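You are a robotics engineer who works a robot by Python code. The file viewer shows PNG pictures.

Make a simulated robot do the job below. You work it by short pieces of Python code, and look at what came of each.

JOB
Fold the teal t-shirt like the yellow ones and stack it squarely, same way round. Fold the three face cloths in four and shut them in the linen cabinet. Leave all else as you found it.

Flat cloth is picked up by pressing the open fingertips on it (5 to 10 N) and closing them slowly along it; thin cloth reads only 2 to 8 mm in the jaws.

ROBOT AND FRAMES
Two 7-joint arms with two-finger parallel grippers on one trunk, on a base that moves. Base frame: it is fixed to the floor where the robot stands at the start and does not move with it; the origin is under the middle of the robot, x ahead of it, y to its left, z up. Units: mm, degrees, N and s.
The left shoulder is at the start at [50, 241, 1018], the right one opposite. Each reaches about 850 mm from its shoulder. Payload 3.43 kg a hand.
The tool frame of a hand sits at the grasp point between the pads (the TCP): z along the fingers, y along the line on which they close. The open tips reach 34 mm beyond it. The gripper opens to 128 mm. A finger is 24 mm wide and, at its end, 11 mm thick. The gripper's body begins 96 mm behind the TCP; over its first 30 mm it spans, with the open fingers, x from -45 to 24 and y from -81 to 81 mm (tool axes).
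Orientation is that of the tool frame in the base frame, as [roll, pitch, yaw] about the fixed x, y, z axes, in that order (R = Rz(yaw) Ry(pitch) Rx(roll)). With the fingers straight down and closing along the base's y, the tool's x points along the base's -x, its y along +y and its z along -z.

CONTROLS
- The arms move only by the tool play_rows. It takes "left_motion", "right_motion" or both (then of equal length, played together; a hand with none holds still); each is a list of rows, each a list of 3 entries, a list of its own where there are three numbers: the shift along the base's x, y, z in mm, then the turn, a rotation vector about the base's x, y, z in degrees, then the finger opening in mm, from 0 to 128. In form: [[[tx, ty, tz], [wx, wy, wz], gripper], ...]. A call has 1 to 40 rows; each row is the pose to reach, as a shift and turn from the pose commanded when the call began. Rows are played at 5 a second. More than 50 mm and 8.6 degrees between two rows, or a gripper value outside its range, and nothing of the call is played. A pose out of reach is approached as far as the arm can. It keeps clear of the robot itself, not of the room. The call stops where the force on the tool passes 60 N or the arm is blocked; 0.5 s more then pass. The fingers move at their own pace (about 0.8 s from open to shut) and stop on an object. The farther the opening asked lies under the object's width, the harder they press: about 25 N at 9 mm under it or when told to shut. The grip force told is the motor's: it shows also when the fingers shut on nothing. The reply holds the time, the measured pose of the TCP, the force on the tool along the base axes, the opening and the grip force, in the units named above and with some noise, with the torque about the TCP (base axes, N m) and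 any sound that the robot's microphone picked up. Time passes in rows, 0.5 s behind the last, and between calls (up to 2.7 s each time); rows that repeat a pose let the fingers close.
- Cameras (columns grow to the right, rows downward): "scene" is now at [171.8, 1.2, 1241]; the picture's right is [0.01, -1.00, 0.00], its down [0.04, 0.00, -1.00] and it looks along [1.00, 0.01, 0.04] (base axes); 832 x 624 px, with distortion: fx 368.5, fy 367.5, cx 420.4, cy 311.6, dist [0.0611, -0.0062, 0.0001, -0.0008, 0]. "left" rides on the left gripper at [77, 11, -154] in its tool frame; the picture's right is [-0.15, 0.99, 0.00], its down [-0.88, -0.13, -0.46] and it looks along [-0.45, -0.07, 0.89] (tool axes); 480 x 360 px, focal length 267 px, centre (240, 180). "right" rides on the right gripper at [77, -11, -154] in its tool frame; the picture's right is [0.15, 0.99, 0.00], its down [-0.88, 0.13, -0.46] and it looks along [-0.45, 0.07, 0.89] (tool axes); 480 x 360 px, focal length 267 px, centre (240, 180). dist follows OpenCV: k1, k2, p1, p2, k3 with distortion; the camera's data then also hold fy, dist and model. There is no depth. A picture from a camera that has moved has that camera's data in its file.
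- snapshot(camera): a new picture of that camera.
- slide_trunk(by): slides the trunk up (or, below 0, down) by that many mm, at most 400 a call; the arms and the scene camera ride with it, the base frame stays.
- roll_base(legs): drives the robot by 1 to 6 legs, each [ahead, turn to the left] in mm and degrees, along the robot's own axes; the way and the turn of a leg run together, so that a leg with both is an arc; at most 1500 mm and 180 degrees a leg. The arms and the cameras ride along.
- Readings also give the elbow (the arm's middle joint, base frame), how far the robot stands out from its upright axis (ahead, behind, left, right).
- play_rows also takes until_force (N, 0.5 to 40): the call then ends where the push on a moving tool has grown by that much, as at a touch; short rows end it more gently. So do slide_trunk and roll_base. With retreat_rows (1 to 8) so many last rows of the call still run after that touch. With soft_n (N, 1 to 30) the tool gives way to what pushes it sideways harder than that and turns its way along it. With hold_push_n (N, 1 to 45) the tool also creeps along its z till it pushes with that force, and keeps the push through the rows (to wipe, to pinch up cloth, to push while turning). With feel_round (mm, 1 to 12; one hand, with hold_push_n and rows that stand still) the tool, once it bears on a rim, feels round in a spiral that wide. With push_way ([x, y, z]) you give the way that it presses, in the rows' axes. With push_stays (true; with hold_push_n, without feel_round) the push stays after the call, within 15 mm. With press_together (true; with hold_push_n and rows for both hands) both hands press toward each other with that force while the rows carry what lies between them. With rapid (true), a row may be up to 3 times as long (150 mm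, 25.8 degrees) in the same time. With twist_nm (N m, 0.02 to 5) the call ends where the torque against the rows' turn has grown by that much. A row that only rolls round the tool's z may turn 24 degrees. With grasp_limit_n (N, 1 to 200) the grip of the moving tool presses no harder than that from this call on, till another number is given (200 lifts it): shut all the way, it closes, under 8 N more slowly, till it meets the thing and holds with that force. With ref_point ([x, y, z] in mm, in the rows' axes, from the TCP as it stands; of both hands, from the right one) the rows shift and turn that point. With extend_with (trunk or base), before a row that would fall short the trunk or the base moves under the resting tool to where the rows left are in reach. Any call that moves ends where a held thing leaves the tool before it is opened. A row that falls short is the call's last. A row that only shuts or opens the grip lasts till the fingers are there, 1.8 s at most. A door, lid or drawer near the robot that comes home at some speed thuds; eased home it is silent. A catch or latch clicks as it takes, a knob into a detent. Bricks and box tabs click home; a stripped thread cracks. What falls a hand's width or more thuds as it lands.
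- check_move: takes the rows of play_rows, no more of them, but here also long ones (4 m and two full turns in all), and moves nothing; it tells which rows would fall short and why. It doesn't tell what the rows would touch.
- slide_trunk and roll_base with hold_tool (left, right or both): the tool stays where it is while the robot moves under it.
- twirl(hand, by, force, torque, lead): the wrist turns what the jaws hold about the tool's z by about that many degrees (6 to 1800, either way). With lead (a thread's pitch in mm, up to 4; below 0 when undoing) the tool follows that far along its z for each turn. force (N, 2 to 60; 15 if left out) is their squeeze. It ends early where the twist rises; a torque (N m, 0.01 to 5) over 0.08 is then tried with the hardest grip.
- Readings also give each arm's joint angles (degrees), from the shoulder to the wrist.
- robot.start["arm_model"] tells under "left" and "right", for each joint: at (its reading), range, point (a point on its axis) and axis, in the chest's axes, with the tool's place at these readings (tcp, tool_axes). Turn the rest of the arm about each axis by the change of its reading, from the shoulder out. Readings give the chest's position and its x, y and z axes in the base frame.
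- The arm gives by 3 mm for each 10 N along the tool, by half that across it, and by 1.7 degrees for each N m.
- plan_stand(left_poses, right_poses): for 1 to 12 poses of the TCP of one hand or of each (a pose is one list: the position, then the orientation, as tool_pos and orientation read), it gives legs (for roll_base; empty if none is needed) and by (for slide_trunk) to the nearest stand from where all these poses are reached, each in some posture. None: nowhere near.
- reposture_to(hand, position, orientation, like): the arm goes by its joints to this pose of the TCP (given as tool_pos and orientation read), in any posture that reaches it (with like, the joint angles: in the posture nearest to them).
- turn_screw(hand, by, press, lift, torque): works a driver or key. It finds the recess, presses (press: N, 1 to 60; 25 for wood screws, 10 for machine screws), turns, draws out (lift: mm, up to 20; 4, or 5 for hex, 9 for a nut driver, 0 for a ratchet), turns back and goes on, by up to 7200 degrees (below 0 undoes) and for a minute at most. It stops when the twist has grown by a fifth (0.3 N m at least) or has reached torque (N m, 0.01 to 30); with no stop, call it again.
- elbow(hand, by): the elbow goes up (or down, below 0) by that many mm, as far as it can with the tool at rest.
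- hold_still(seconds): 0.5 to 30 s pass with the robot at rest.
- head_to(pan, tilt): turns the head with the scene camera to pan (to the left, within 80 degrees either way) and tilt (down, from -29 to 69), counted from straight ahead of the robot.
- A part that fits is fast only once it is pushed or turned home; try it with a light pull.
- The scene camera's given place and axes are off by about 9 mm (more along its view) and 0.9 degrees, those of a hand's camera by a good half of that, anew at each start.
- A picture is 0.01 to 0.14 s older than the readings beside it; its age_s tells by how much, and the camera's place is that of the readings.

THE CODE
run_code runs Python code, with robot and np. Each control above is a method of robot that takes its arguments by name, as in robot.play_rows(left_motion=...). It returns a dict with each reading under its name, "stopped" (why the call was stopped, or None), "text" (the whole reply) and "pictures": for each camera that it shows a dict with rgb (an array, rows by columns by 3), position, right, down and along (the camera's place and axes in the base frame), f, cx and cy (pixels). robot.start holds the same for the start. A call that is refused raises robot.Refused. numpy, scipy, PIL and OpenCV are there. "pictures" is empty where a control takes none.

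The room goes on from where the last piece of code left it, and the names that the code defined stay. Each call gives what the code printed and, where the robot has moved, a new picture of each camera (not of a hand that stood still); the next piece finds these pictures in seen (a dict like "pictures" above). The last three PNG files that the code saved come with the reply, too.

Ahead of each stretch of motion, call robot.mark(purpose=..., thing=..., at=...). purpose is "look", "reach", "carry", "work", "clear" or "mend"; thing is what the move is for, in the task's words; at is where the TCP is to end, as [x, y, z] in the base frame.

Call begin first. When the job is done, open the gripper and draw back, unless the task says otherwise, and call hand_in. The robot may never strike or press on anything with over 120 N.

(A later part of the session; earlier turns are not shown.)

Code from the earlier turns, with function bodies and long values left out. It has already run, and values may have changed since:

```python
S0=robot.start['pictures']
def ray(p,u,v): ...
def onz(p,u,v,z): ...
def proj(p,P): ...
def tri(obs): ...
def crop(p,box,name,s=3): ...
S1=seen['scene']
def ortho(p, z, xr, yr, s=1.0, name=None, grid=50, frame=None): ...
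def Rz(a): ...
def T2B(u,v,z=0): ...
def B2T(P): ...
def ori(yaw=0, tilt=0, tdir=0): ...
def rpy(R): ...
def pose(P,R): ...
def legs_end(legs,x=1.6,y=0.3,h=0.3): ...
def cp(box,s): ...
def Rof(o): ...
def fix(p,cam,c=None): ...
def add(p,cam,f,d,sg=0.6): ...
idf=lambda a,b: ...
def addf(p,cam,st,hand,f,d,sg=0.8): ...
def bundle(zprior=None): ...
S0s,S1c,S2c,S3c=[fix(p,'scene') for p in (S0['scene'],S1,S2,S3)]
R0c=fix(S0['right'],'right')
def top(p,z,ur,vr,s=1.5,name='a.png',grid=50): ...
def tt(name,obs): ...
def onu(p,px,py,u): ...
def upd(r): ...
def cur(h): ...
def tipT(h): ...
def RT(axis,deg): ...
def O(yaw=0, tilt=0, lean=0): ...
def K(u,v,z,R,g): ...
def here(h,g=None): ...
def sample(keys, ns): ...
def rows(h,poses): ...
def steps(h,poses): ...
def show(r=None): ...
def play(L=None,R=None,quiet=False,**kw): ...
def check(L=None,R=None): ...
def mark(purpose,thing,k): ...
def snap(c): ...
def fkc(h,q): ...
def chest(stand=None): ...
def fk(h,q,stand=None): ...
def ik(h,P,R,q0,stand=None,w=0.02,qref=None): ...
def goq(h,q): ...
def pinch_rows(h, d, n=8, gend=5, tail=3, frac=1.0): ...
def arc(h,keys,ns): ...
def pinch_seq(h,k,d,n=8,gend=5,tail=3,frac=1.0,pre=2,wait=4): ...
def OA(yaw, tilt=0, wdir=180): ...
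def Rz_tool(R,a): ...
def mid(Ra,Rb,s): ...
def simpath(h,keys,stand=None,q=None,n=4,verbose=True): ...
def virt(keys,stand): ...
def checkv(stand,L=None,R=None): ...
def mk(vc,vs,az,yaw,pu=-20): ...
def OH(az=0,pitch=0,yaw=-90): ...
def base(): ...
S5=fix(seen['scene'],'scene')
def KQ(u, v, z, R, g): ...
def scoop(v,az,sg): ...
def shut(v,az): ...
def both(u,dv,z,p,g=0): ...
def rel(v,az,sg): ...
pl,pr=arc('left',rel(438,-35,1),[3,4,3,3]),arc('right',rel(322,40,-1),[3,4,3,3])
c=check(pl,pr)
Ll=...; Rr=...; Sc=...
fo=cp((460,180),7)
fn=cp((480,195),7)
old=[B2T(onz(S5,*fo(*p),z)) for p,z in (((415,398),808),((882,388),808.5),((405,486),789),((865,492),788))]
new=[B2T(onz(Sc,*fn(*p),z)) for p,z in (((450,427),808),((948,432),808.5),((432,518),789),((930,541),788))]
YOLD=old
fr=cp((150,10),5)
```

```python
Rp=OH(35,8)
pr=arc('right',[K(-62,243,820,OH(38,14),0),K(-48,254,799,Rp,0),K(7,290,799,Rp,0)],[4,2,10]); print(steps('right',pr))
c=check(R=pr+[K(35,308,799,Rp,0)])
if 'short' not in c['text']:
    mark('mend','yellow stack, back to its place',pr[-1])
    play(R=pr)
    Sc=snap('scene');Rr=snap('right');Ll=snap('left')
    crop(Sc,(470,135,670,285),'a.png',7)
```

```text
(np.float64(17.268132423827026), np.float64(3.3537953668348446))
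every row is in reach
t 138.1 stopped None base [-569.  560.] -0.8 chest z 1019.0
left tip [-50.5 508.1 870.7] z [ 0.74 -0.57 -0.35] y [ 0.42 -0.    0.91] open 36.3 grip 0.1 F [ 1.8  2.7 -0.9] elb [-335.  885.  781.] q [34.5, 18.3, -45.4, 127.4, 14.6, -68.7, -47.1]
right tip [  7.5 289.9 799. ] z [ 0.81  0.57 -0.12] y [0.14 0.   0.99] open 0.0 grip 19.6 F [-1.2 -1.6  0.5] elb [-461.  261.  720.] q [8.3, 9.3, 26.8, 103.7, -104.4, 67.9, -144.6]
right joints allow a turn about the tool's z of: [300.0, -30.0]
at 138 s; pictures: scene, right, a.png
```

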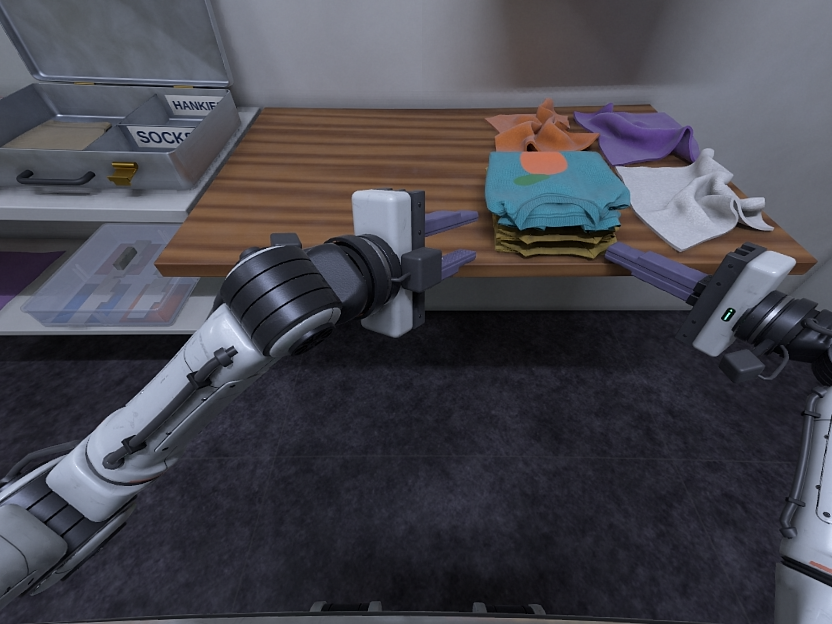

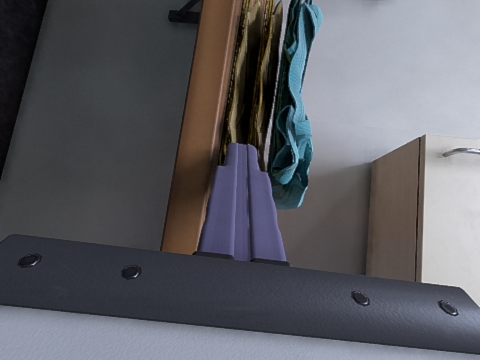

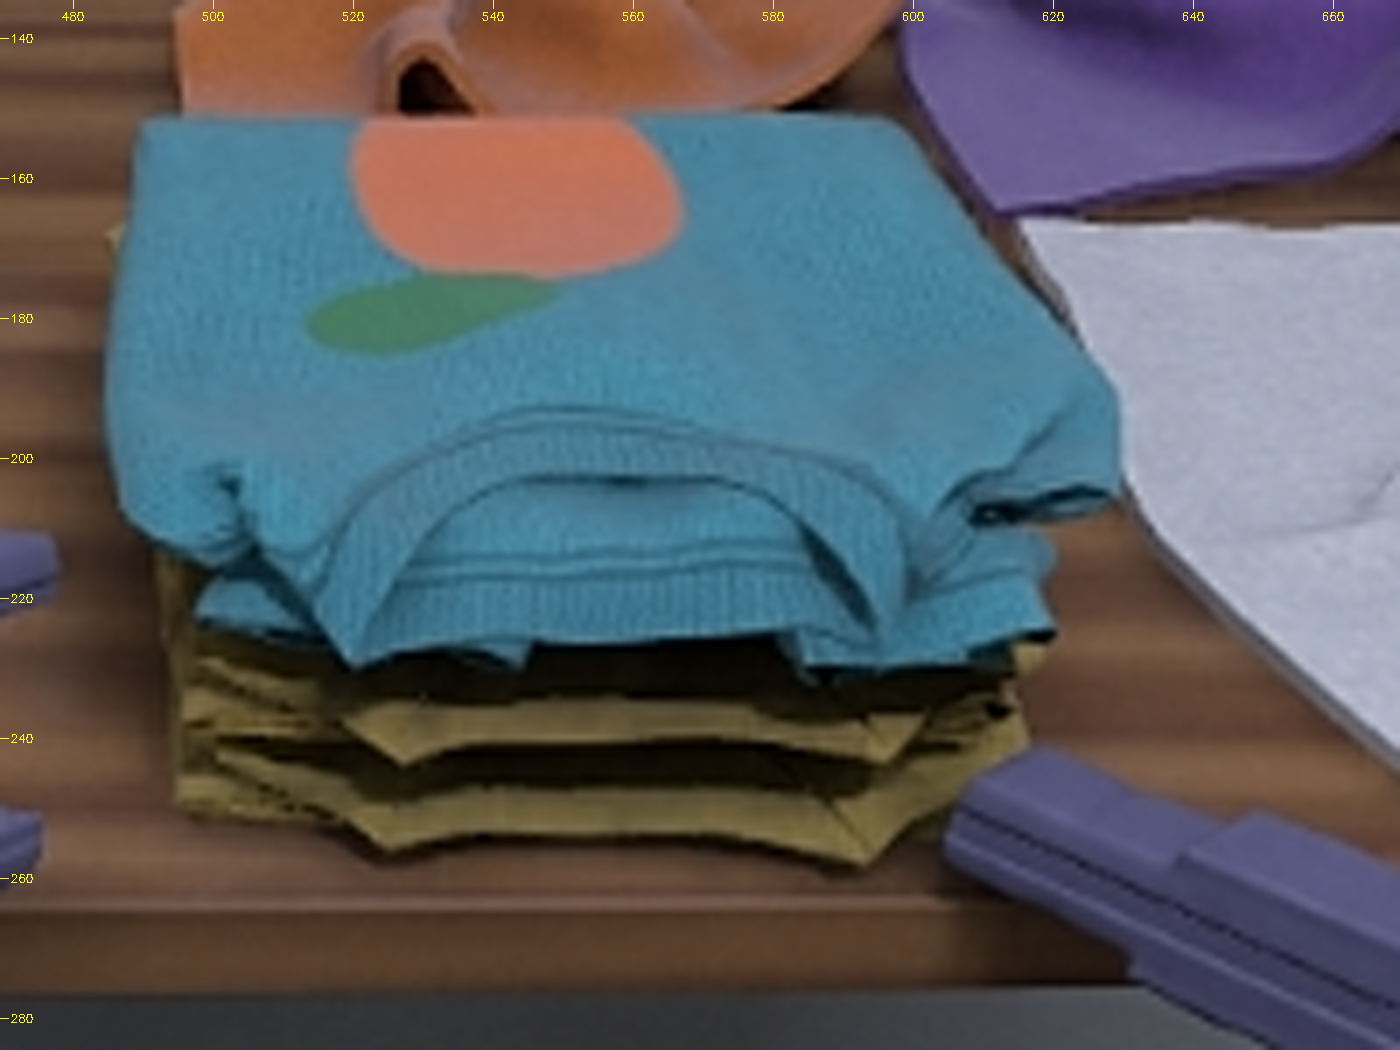

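```python
fn=cp((470,135),7)
new=[B2T(onz(Sc,*fn(*p),z)) for p,z in (((407,765),808),((885,763),808.5),((390,853),789),((865,866),788))]
for a,b in zip(YOLD,new): print(a.round(1),b.round(1),(b-a).round(1))
d=np.mean([YOLD[1]-new[1],YOLD[3]-new[3]],0); print(d)
k=K(7.5+d[0],290+d[1],799,Rp,0)
mark('mend','yellow stack, back to its place',k)
pr=arc('right',[k],[6]); play(R=pr)
pr=arc('right',[K(-10,272,803,Rp,0),K(-55,235,850,OH(30,25),10)],[3,3])
mark('clear','yellow stack',pr[-1]); play(R=pr)
Sc=snap('scene');Rr=snap('right');Ll=snap('left')
crop(Sc,(460,125,660,275),'a.png',7)
```

```text
[ 25.1 421.5 808. ] [  7.4 411.4 808. ] [-17.7 -10.1   0. ]
[ 25.8 323.5 808.5] [  5.5 314.3 808.5] [-20.4  -9.3   0. ]
[ 19.1 420.9 789. ] [  1.7 411.9 789. ] [-17.4  -9.    0. ]
[ 16.6 322.9 788. ] [ -3.  313.7 788. ] [-19.6  -9.2   0. ]
[19.981  9.252  0.   ]
t 139.6 stopped None base [-569.  560.] -0.8 chest z 1019.0
left tip [-50.5 508.1 870.7] z [ 0.74 -0.57 -0.35] y [ 0.42 -0.    0.91] open 36.3 grip 0.0 F [ 1.7  2.8 -0.9] elb [-335.  885.  781.] q [34.5, 18.3, -45.4, 127.4, 14.6, -68.7, -47.1]
right tip [ 27.6 299.3 798.7] z [ 0.81  0.57 -0.12] y [0.14 0.   0.99] open 0.0 grip 19.4 F [-2.1 -1.5  0.6] elb [-447.  263.  723.] q [11.1, 9.1, 24.4, 100.8, -106.2, 66.2, -144.7]
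right joints allow a turn about the tool's z of: [270.0, -30.0]
t 141.4 stopped None base [-569.  560.] -0.8 chest z 1018.9
left tip [-50.4 508.1 870.6] z [ 0.74 -0.57 -0.35] y [ 0.42 -0.    0.91] open 36.3 grip 0.0 F [ 1.7  4.6 -0.3] elb [-335.  885.  781.] q [34.5, 18.3, -45.4, 127.4, 14.6, -68.7, -47.2]
right tip [-55.2 234.5 849.4] z [ 0.79  0.5  -0.36] y [0.42 0.   0.91] open 10.0 grip 0.1 F [ 1.1  1.7 -0.5] elb [-469.  190.  742.] q [7.8, 22.9, 33.2, 119.0, -109.3, 83.7, -111.3]
right joints allow a turn about the tool's z of: [300.0, -60.0]
at 141 s; pictures: scene, right, a.png
```

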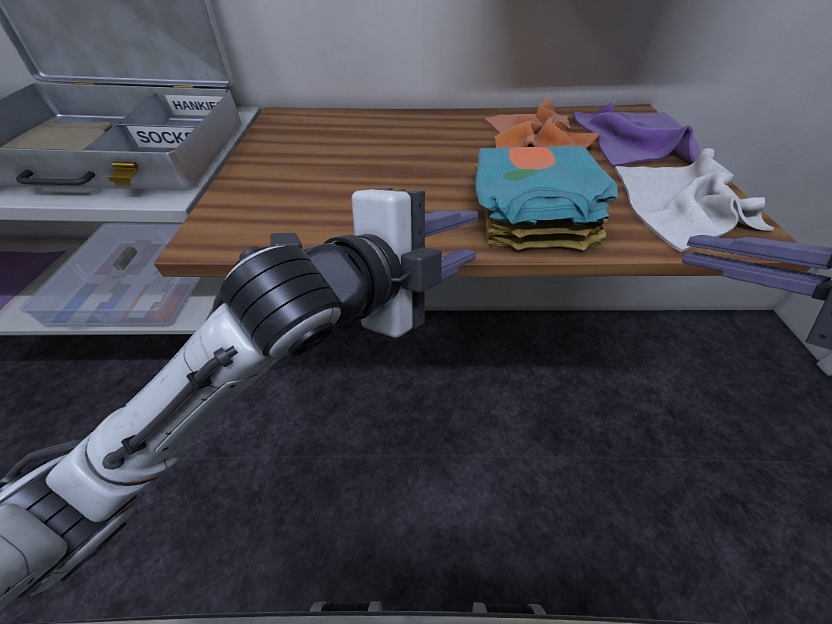

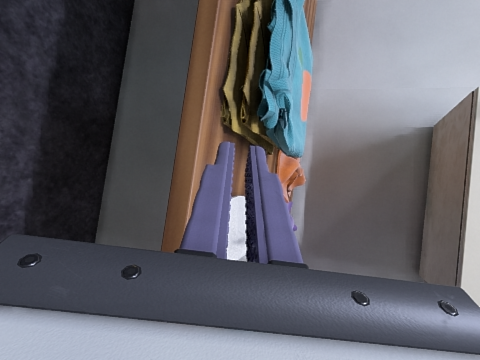

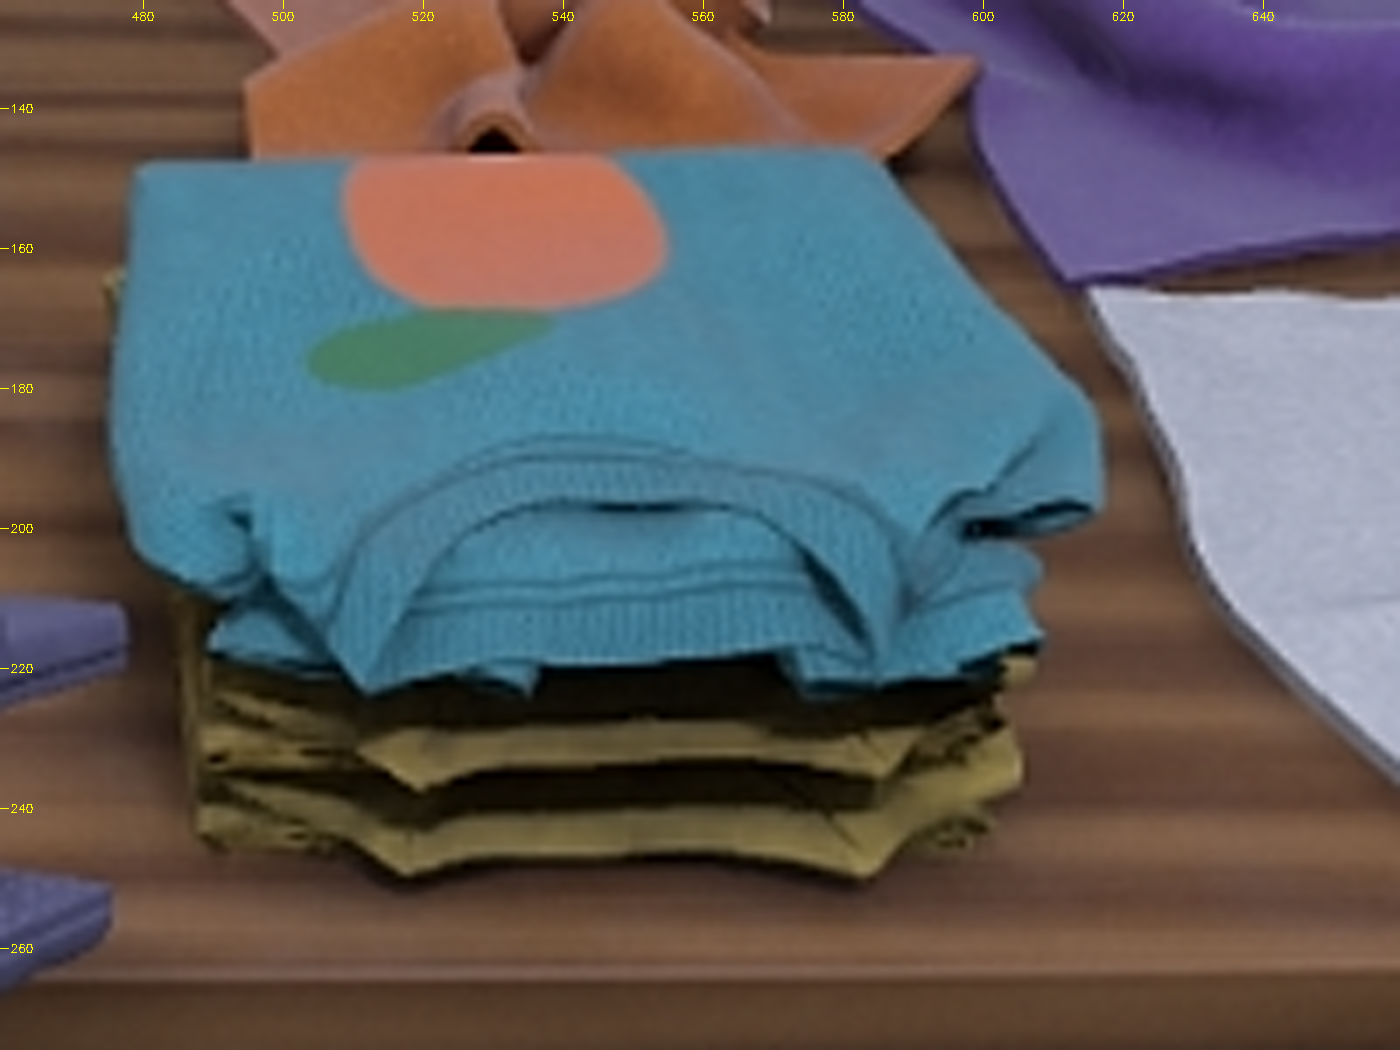

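```python
S7=Sc
crop(S1,(380,145,650,395),'a.png',4)
crop(S0['scene'],(250,510,560,624),'b.png',4)
crop(S7,(475,90,785,260),'c.png',4)
```

```text
at 141 s; pictures: a.png, b.png, c.png
```

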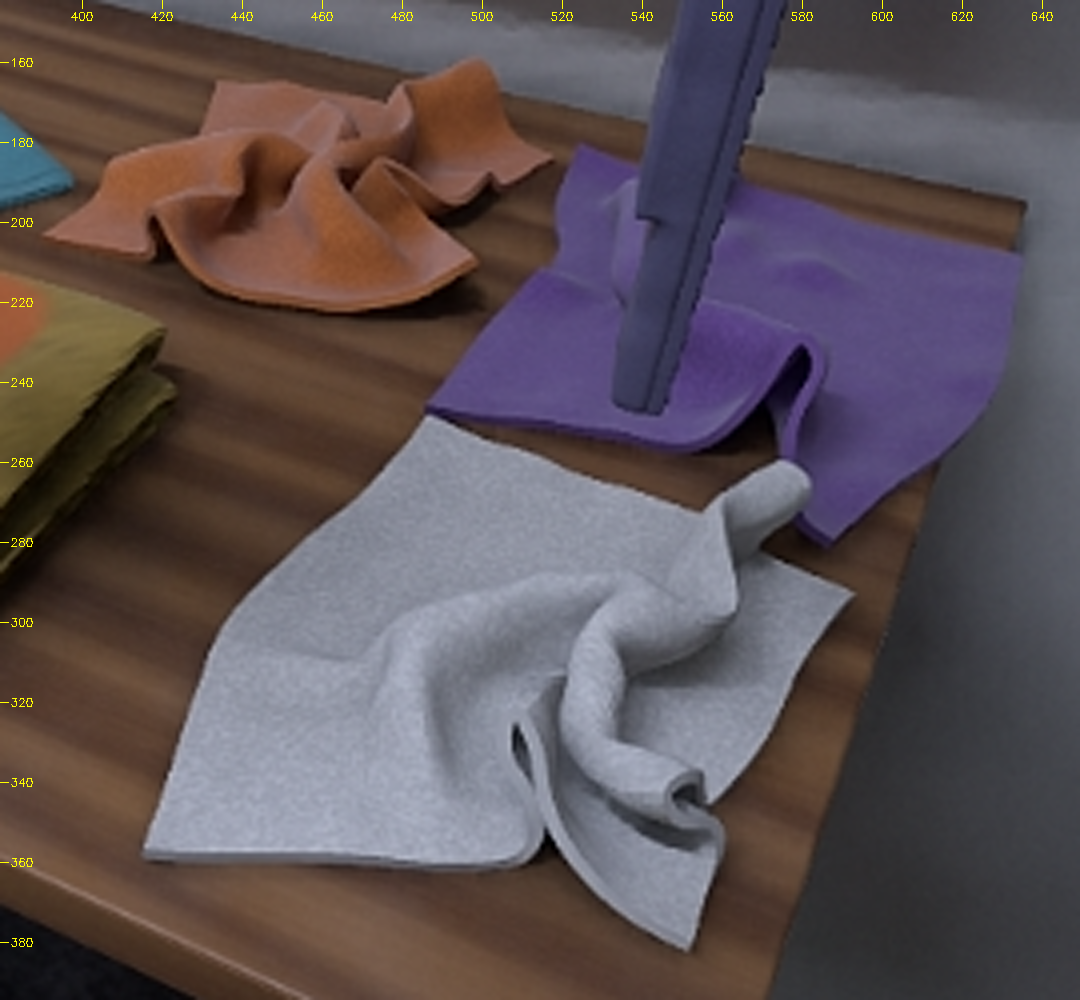

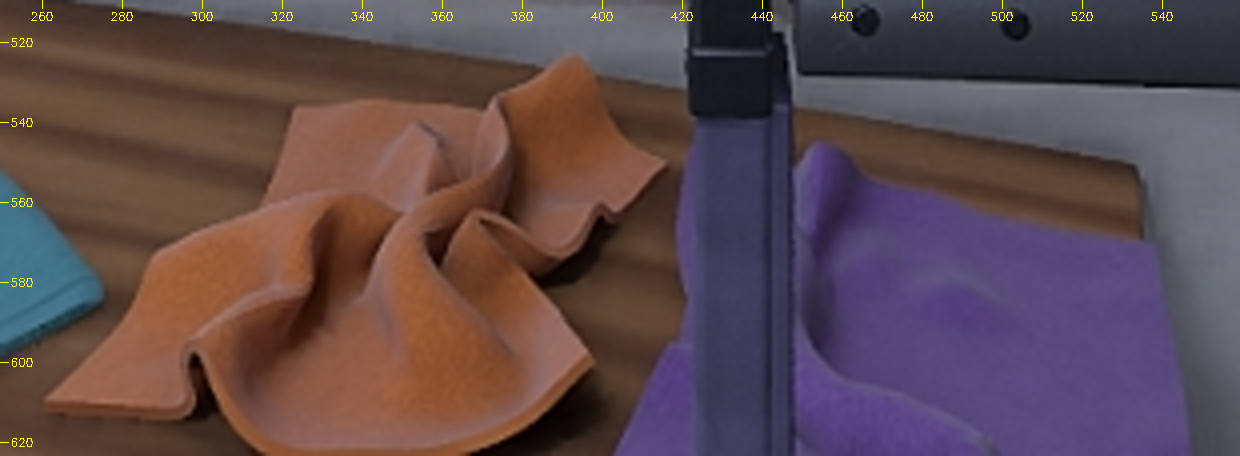

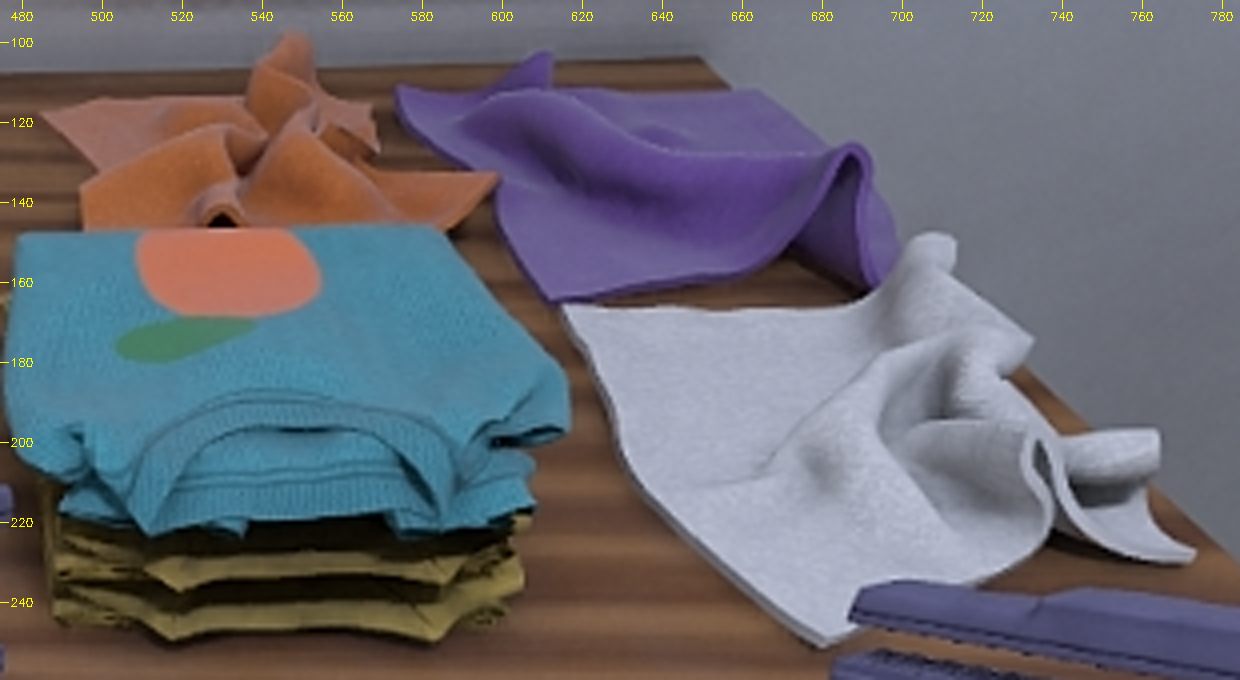

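```python
fa=cp((380,145),4);fb=cp((250,510),4);f7=cp((475,90),4)
CN={}
CN['wNL']=tt('wNL',[(S1c,*fa(143,853)),(S7,*f7(822,643)),(R0c,375,112)])
CN['wNR']=tt('wNR',[(S1c,*fa(691,950)),(S7,*f7(1195,553)),(R0c,253,101)])
CN['wFL']=tt('wFL',[(S1c,*fa(428,415)),(S7,*f7(562,305)),(R0c,293,249)])
CN['wFR']=tt('wFR',[(S1c,*fa(853,593)),(R0c,203,204)])
CN['pNL']=tt('pNL',[(S1c,*fa(424,410)),(S7,*f7(550,302)),(S3c,775,273)])
print('pNR',B2T(onz(S1c,*fa(830,546),781)),B2T(onz(R0c,216,220,781)))
CN['oNL']=tt('oNL',[(S1c,*fa(44,235)),(S0s,*fb(43,404)),(S3c,600,254),(S5,496,156)])
CN['oNR']=tt('oNR',[(S1c,*fa(477,260)),(S0s,*fb(592,358)),(S7,*f7(497,175)),(S3c,748,224)])
print('wall',B2T(onz(S7,775,310,0)),B2T(onz(S7,830,375,0)))
def RB(x,y,z,yaw=-90,tilt=0,lean=0,g=36):
    u,v,h=base(); c,s=np.cos(np.radians(h)),np.sin(np.radians(h))
    return K(u+c*x-s*y,v+s*x+c*y,z,RT('z',h)@O(yaw,tilt,lean),g)
kl=RB(400,130,940,-80,0,12);kr=RB(400,-130,940,-80,0,-12)
check([kl],[kr])
simpath('left',[kl],n=10);simpath('right',[kr],n=10)
```

```text
wNL [ 18.8 180.  783.7] [0.4, 1.4, 1.7]
wNR [ 66.9  21.3 783.9] [1.1, 0.7, 1.3]
wFL [276.7 187.3 783.1] [0.8, 1.0, 0.7]
wFR [248.7  10.6 782.2] [0.6, 0.6]
pNL [281.9 191.1 781.8] [0.5, 1.0, 1.0]
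pNR [273.426  23.918 781.   ] [271.216  40.27  781.   ]
oNL [326.1 411.6 781.9] [1.6, 1.8, 0.4, 0.2]
oNR [359.5 202.  809. ] [0.4, 0.2, 0.5, 0.2]
wall [ 581.293 -835.446    0.   ] [ 285.037 -827.59     0.   ]
every row is in reach
left [-167.  691.  973.] [  89.   35.  -53.  105.  104. -114.   -5.] 0.0 elb [-254.  967. 1027.] wr [-166.  740. 1204.]
right [-171.  417.  973.] [ 89.  37. -53. 106. -75. 114. -26.] 0.0 elb [-266.  145. 1027.] wr [-171.  368. 1204.]
at 141 s; pictures: scene
```

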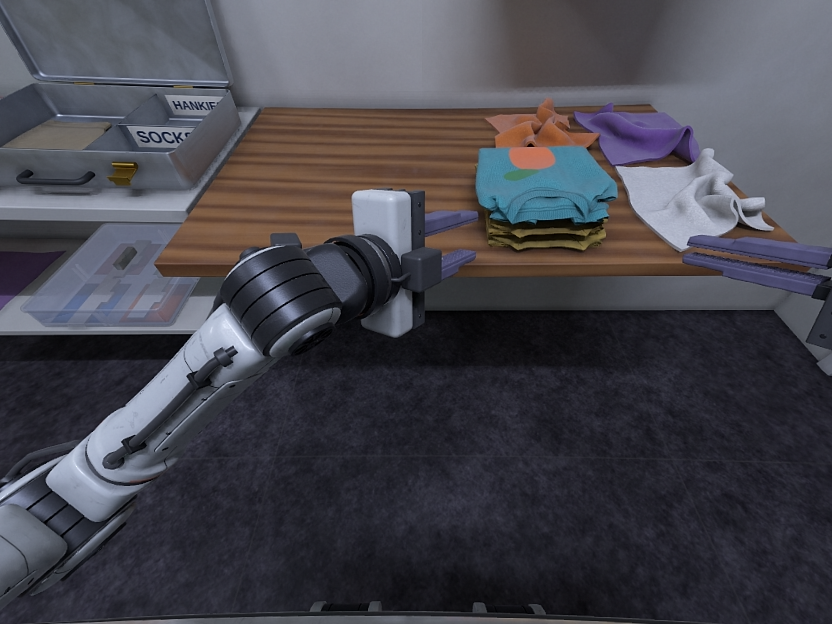

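```python
kl=RB(410,130,915,-80,0,12,32);kr=RB(410,-130,915,-80,0,-12,32)
pl,pr=arc('left',[kl],[12]),arc('right',[kr],[12]); print(steps('left',pl),steps('right',pr))
c=check(pl,pr)
if 'short' not in c['text']:
    mark('reach','white face cloth',K(45,100,915,O(),0))
    play(L=pl,R=pr)
def pickplan(L,R,ll=20,lr=5):
    return [K(L[0],L[1],830,O(-90,0,ll),32),K(L[0],L[1],785,O(-90,0,ll),32)],[K(R[0],R[1],830,O(-90,0,-lr),32),K(R[0],R[1],785,O(-90,0,-lr),32)]
for C in ((-250,400),(-250,350)):
  for nm,L,R,hs in (('w',(45,172),(90,33),(-25,-15)),('p',(305,180),(295,45),(-20,-10)),('o',(350,400),(365,225),(-5,5))):
    for h in hs:
        a,b=pickplan(L,R,25,0); print(C,nm,h,checkv((C[0],C[1],h,1018),a,b)[:230])
```

```text
(np.float64(17.17741972997032), np.float64(6.060302989506898)) (np.float64(19.83324598740553), np.float64(5.379923951375302))
every row is in reach
t 144.3 stopped None base [-569.  560.] -0.8 chest z 1019.7
left tip [-156.1  684.3  916.3] z [-0.   -0.21 -0.98] y [ 0.99  0.16 -0.03] open 33.3 grip 0.1 F [0.7 1.3 0. ] elb [-251.  963. 1001.] q [83.2, 34.3, -49.9, 105.7, 98.8, -114.9, -7.1]
right tip [-160.5  424.1  915.9] z [ 0.    0.21 -0.98] y [0.99 0.15 0.04] open 31.9 grip 0.1 F [-0.4  0.1  0.2] elb [-263.  150.  999.] q [82.6, 35.6, -49.0, 106.5, -80.8, 115.2, -27.2]
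left joints allow a turn about the tool's z of: [160.0, -180.0]
right joints allow a turn about the tool's z of: [200.0, -140.0]
(-250, 400) w -25 every row is in reach
(-250, 400) w -15 every row is in reach
(-250, 400) p -20 every row is in reach
(-250, 400) p -10 every row is in reach
(-250, 400) o -5 every row is in reach
(-250, 400) o 5 every row is in reach
(-250, 350) w -25 every row is in reach
(-250, 350) w -15 every row is in reach
(-250, 350) p -20 every row is in reach
(-250, 350) p -10 every row is in reach
(-250, 350) o -5 every row is in reach
(-250, 350) o 5 every row is in reach
at 144 s; pictures: scene, right, left
```

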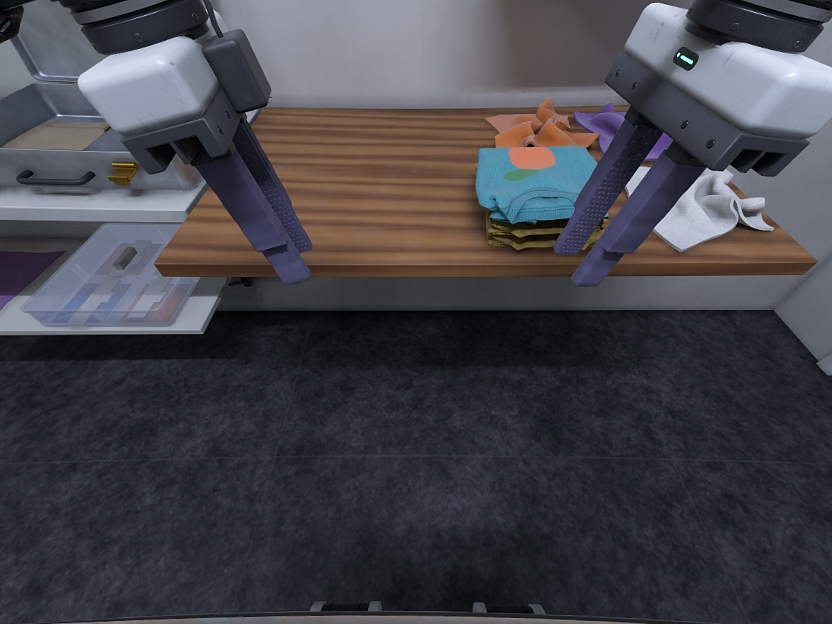

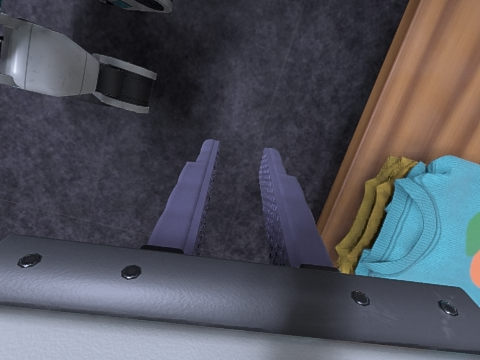

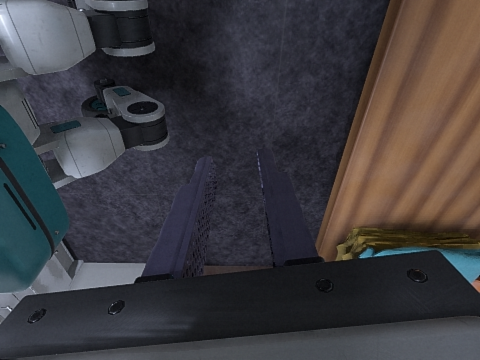

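```python
mark('reach','white face cloth',K(45,100,915,O(),0))
r=upd(robot.elbow(hand='left',by=130)); r=upd(robot.elbow(hand='right',by=130)); show(r)
u0,v0,h0=base(); du,dv=-258-u0,412-v0
legs=[[0,float(np.degrees(np.arctan2(dv,du))-h0)],[float(np.hypot(du,dv)),0]]; print(legs)
r=upd(robot.roll_base(legs=legs)); show(r)
```

```text
t 147.4 stopped None base [-569.  560.] -0.8 chest z 1018.7
left tip [-156.8  683.9  915.5] z [-0.   -0.21 -0.98] y [ 0.99  0.16 -0.04] open 33.3 grip 0.1 F [-1.6  1.  -0.5] elb [-300.  998. 1126.] q [116.7, 43.0, -93.4, 105.6, 118.1, -88.2, -15.9]
right tip [-160.3  425.1  915.5] z [ 0.01  0.21 -0.98] y [0.99 0.15 0.04] open 31.9 grip 0.0 F [-1.2  0.6 -0.6] elb [-315.  115. 1123.] q [116.8, 44.8, -93.4, 106.5, -61.9, 88.2, -36.3]
[[0, -24.68410704413403], [344.0908576122139, 0]]
t 151.3 stopped None base [-251.  417.] -24.7 chest z 1018.7
left tip [176.1 358.5 915.3] z [-0.09 -0.18 -0.98] y [ 0.97 -0.26 -0.04] open 33.3 grip 0.1 F [ 0.3  0.6 -1.7] elb [ 173.  703. 1125.] q [116.5, 42.9, -93.3, 105.4, 118.1, -88.5, -16.0]
right tip [ 67.  122.6 915.4] z [ 0.09  0.19 -0.98] y [ 0.96 -0.26  0.04] open 31.9 grip 0.0 F [-0.1 -0.2 -0.7] elb [-200.  -97. 1122.] q [116.5, 44.7, -93.2, 106.2, -61.9, 88.5, -36.5]
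at 151 s; pictures: scene, right, left
```

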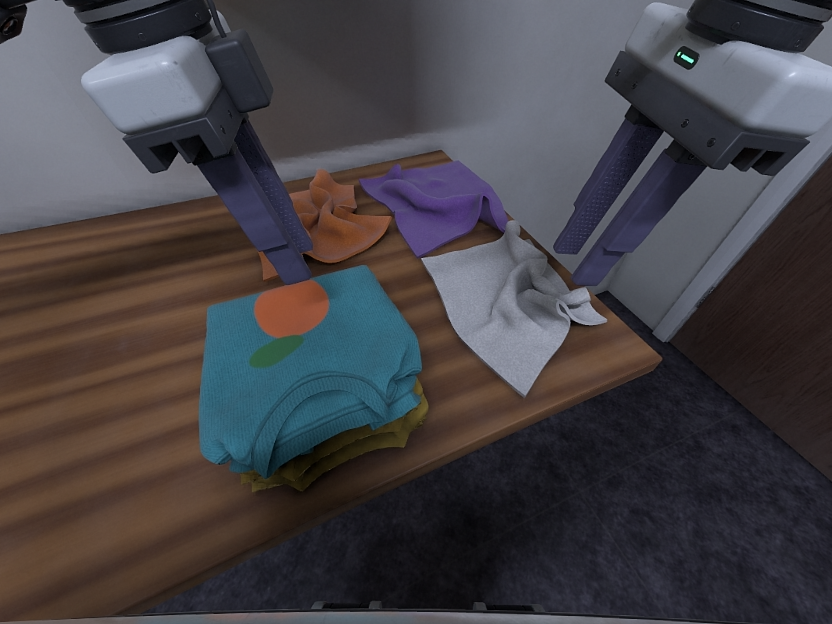

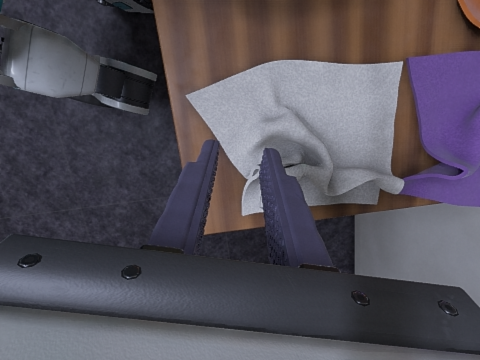

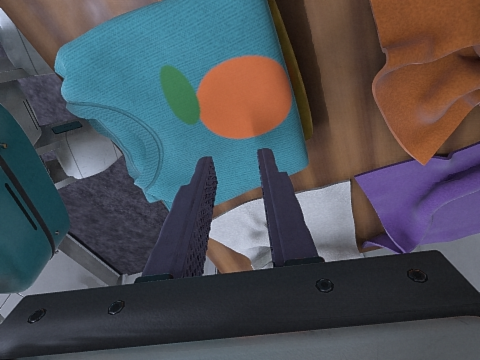

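```python
Sc=snap('scene');Rr=snap('right');Ll=snap('left')
S8,R8,L8=Sc,Rr,Ll
top(Sc,783,(-20,320),(-30,250),3,'a.png',20)
top(Sc,842,(-20,320),(230,520),3,'b.png',20)
top(R0c,783,(-20,320),(-30,250),3,'c.png',20)
```

```text
at 151 s; pictures: a.png, b.png, c.png
```

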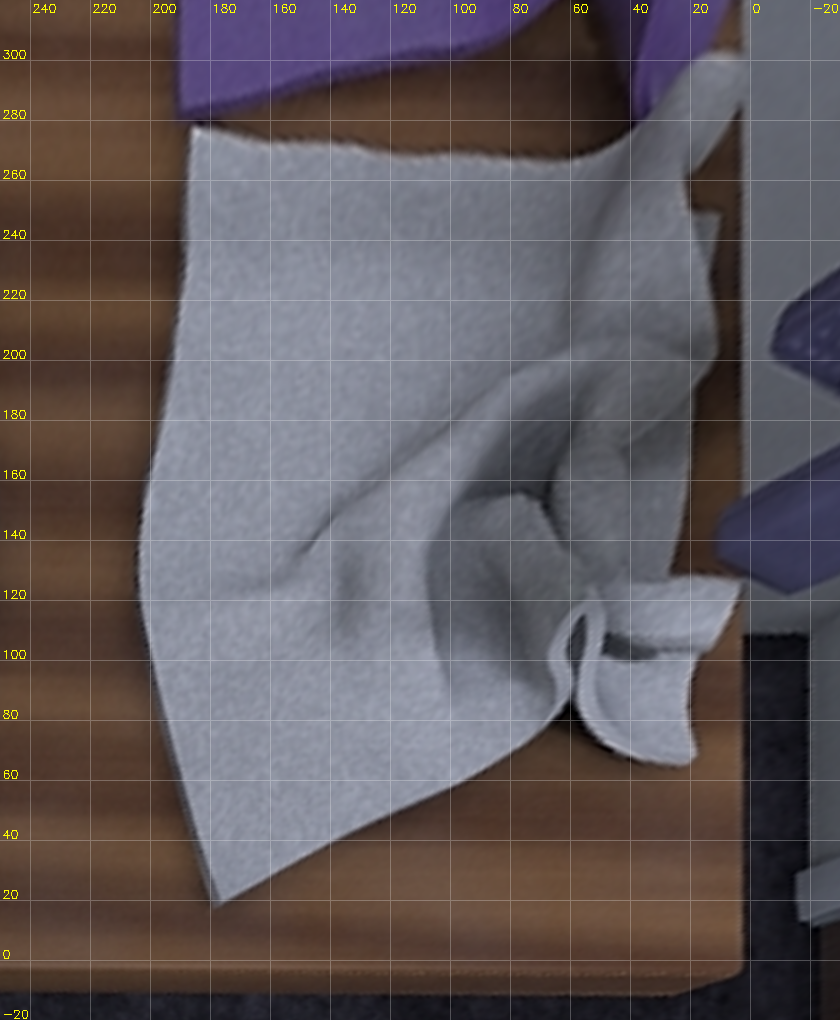

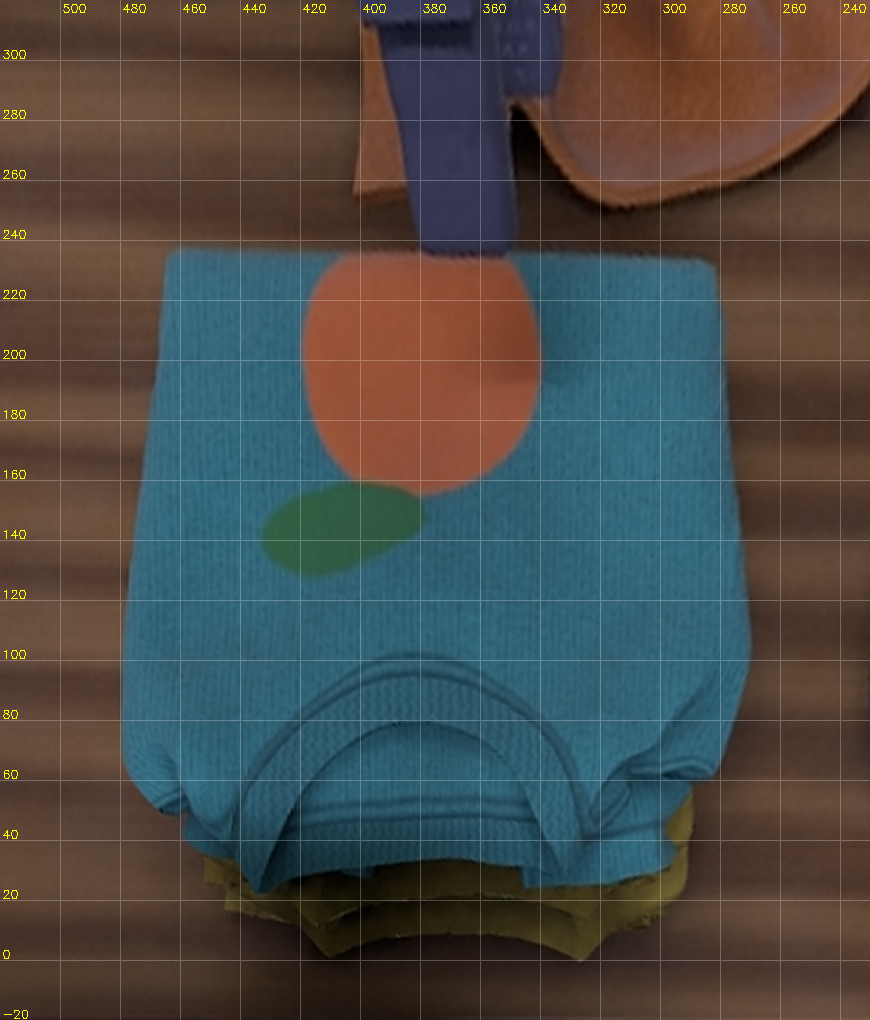

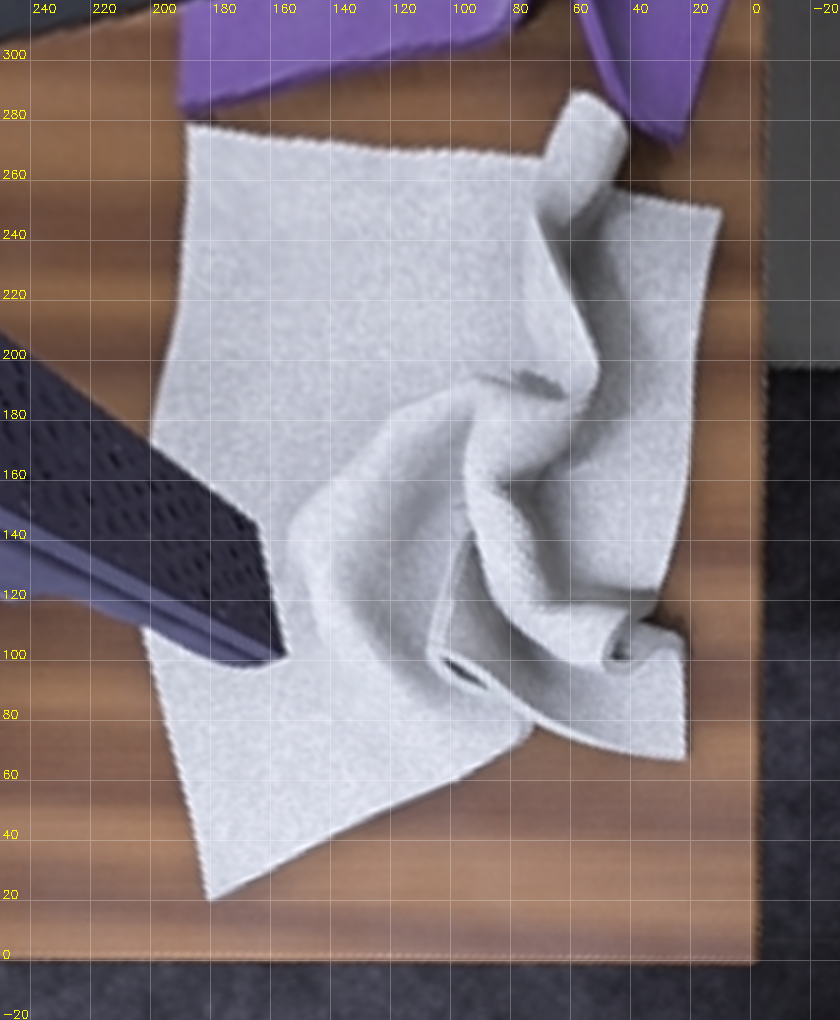

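```python
RLw=O(-184);RRw=O(-160)
kl=K(262,162.5,798,RLw,32);kr=K(41,159,798,RRw,32)
pl=arc('left',[K(245,200,880,O(-160,0,4),32),kl],[8,4]);pr=arc('right',[K(50,150,850,O(-143,0,-3),32),kr],[8,4]); print(steps('left',pl),steps('right',pr))
def hang(x,z,w,tilt=0,rot=0,y=0,lean=0,g=0):
    # two hands side by side in robot axes, closing fore and aft; rot turns the pair about its middle
    u,v,h=base(); c,s=np.cos(np.radians(h)),np.sin(np.radians(h)); m=np.array([u+c*x-s*y,v+s*x+c*y])
    e=np.array([-np.sin(np.radians(h+rot)),np.cos(np.radians(h+rot))])
    return K(*(m+e*w/2),z,RT('z',h+rot)@O(-90,tilt,lean),g),K(*(m-e*w/2),z,RT('z',h+rot)@O(-90,tilt,-lean),g)
up=[(K(268,150,900,O(-180,0,0),0),K(28,145,900,O(-175,0,0),0)),hang(470,1030,244,10,-40,y=-60),hang(480,1110,244,28,0,lean=5)]
c=check(pl+[k[0] for k in up],pr+[k[1] for k in up])
for k in up: print(B2T(k[0][0]).round(0),B2T(k[1][0]).round(0))
if 'short' not in c['text']:
    mark('reach','white face cloth, two corners',kl)
    play(L=pl,R=pr)
    top(snap('left'),783,(200,320),(110,230),5,'a.png',10)
    top(snap('right'),783,(0,120),(110,230),5,'b.png',10)
```

```text
(np.float64(28.796511939319288), np.float64(7.0020118740909645)) (np.float64(14.777298786620067), np.float64(4.921266147723146))
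left hand would fall short: row 13 (row 13: the arm would meet the robot's body; short by 16.0 mm and 1.0 degrees; another posture of the arm reaches the last pose; with extend_with the robot looks for a place from which the rows are in reach)
[268. 150. 934.] [ 28. 145. 934.]
[ 259.  223. 1063.] [  38.  119. 1063.]
[ 223.  336. 1140.] [ 119.  109. 1140.]
at 151 s; pictures: scene
```

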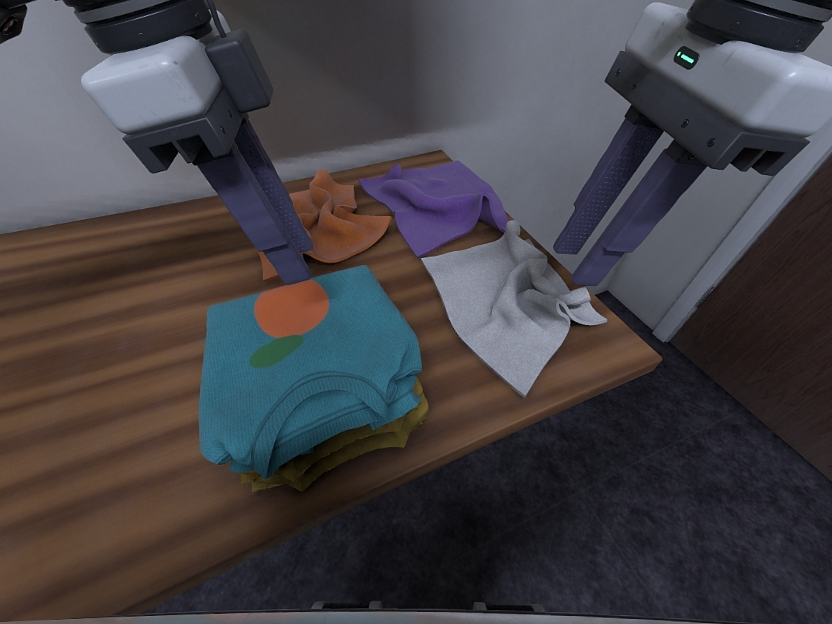

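```python
def pair(L,R,z,tilt=0,lean=0,g=0):
    a=np.degrees(np.arctan2(L[1]-R[1],L[0]-R[0]))-90
    return K(L[0],L[1],z,RT('z',a)@O(-90,tilt,lean),g),K(R[0],R[1],z,RT('z',a)@O(-90,tilt,-lean),g)
up=[pair((235,175),(2,128),870),pair((205,225),(25,62),990,10,3),pair((200,270),(95,50),1105,28,5)]
c=check(pl+[k[0] for k in up],pr+[k[1] for k in up])
if 'short' not in c['text']:
    mark('reach','white face cloth, two corners',kl)
    play(L=pl,R=pr)
    top(snap('left'),783,(200,320),(110,230),5,'a.png',10)
    top(snap('right'),783,(0,120),(110,230),5,'b.png',10)
```

```text
every row is in reach
t 154.2 stopped None base [-251.  416.] -24.7 chest z 1018.7
left tip [262.1 162.4 797.7] z [ 0.  0. -1.] y [-0.07 -1.   -0.  ] open 33.3 grip 0.0 F [2.5 3.2 0.4] elb [ 150.  441. 1059.] q [98.0, -5.8, -96.7, 42.0, 100.8, -90.9, -112.3]
right tip [ 41.6 158.8 797.6] z [ 0.  0. -1.] y [ 0.34 -0.94 -0.  ] open 31.9 grip 0.0 F [0.6 0.2 0.8] elb [-148.  -68. 1129.] q [115.5, 33.5, -108.7, 117.4, -72.6, 76.9, 33.7]
left joints allow a turn about the tool's z of: [60.0, -290.0]
right joints allow a turn about the tool's z of: [160.0, -210.0]
at 154 s; pictures: scene, right, left, a.png, b.png
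```

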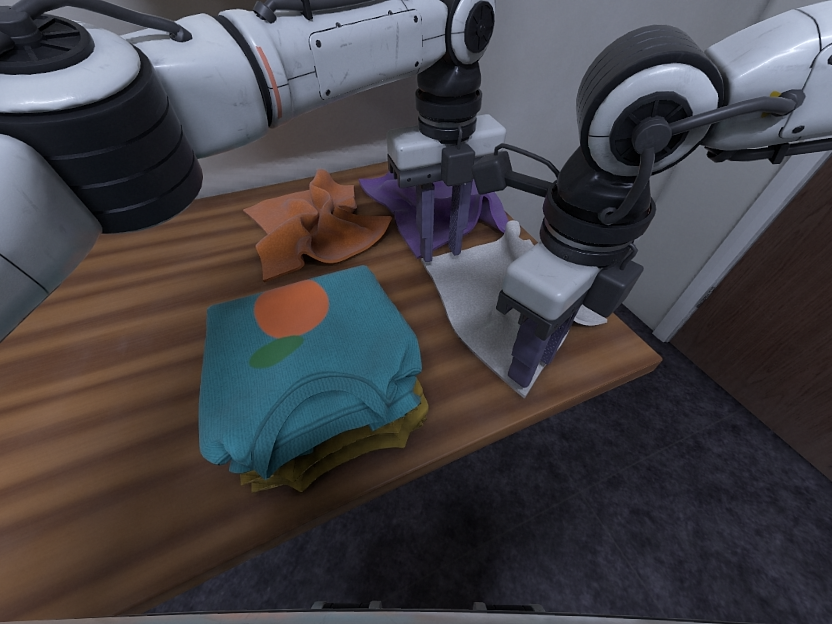

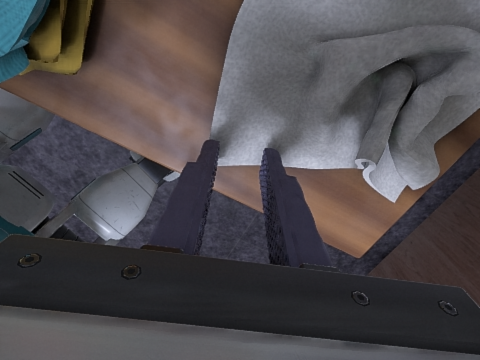

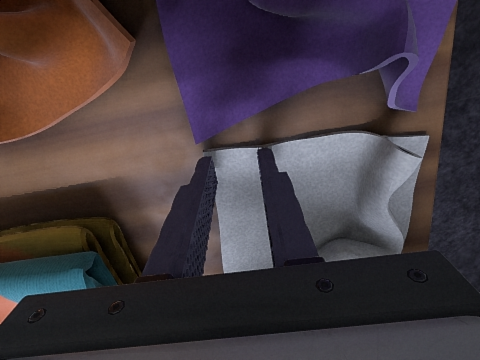

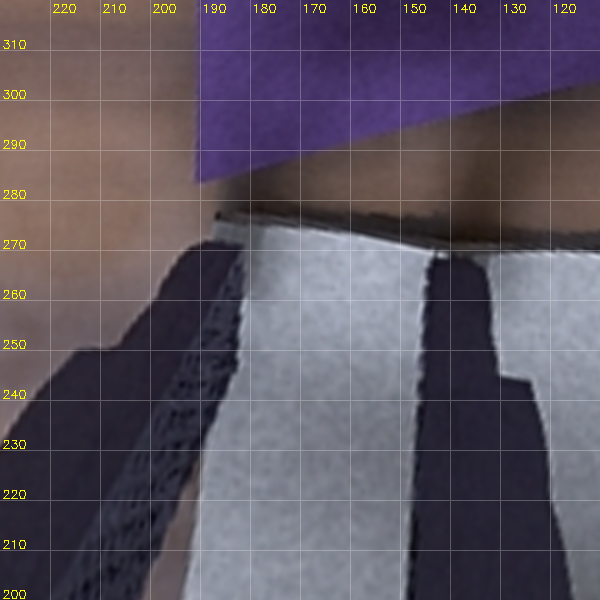

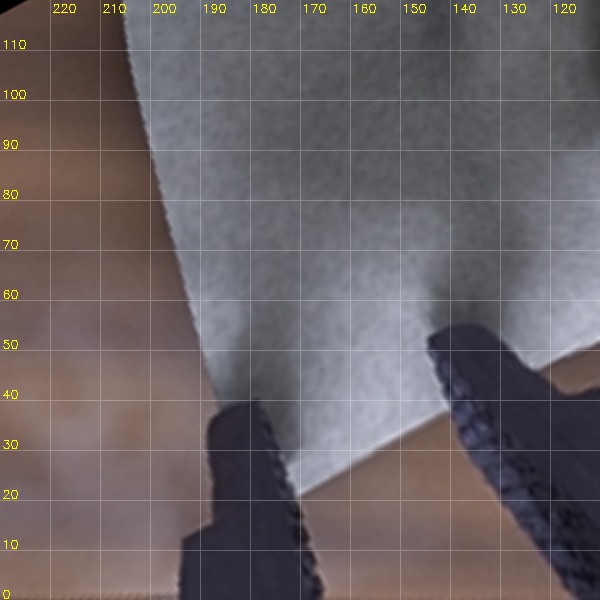

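```python
kl=K(260,162,785,RLw,32);kr=K(42,159,785,RRw,32)
mark('reach','white face cloth, two corners',kl)
r=play(L=pinch_seq('left',kl,[-.07,-1,0],n=6,gend=7,wait=3,tail=2),R=pinch_seq('right',kr,[.34,-.94,0],n=6,gend=7,wait=3,tail=2),hold_push_n=7,push_way=[0,0,-1])
```

```text
t 161.8 stopped None base [-251.  416.] -24.7 chest z 1018.7
left tip [259.9 150.3 783.2] z [ 0.  0. -1.] y [-0.06 -1.   -0.  ] open 7.0 grip 2.7 F [1.4 3.9 6. ] elb [ 139.  424. 1047.] q [95.8, -9.5, -96.2, 36.2, 99.1, -90.6, -113.8]
right tip [ 45.9 148.7 783.3] z [-0. -0. -1.] y [ 0.34 -0.94  0.  ] open 6.1 grip 3.6 F [-2.5  2.1  8. ] elb [-147.  -71. 1119.] q [113.6, 34.1, -110.0, 116.4, -74.9, 76.3, 32.4]
left joints allow a turn about the tool's z of: [60.0, -290.0]
right joints allow a turn about the tool's z of: [160.0, -200.0]
at 162 s; pictures: scene, right, left
```

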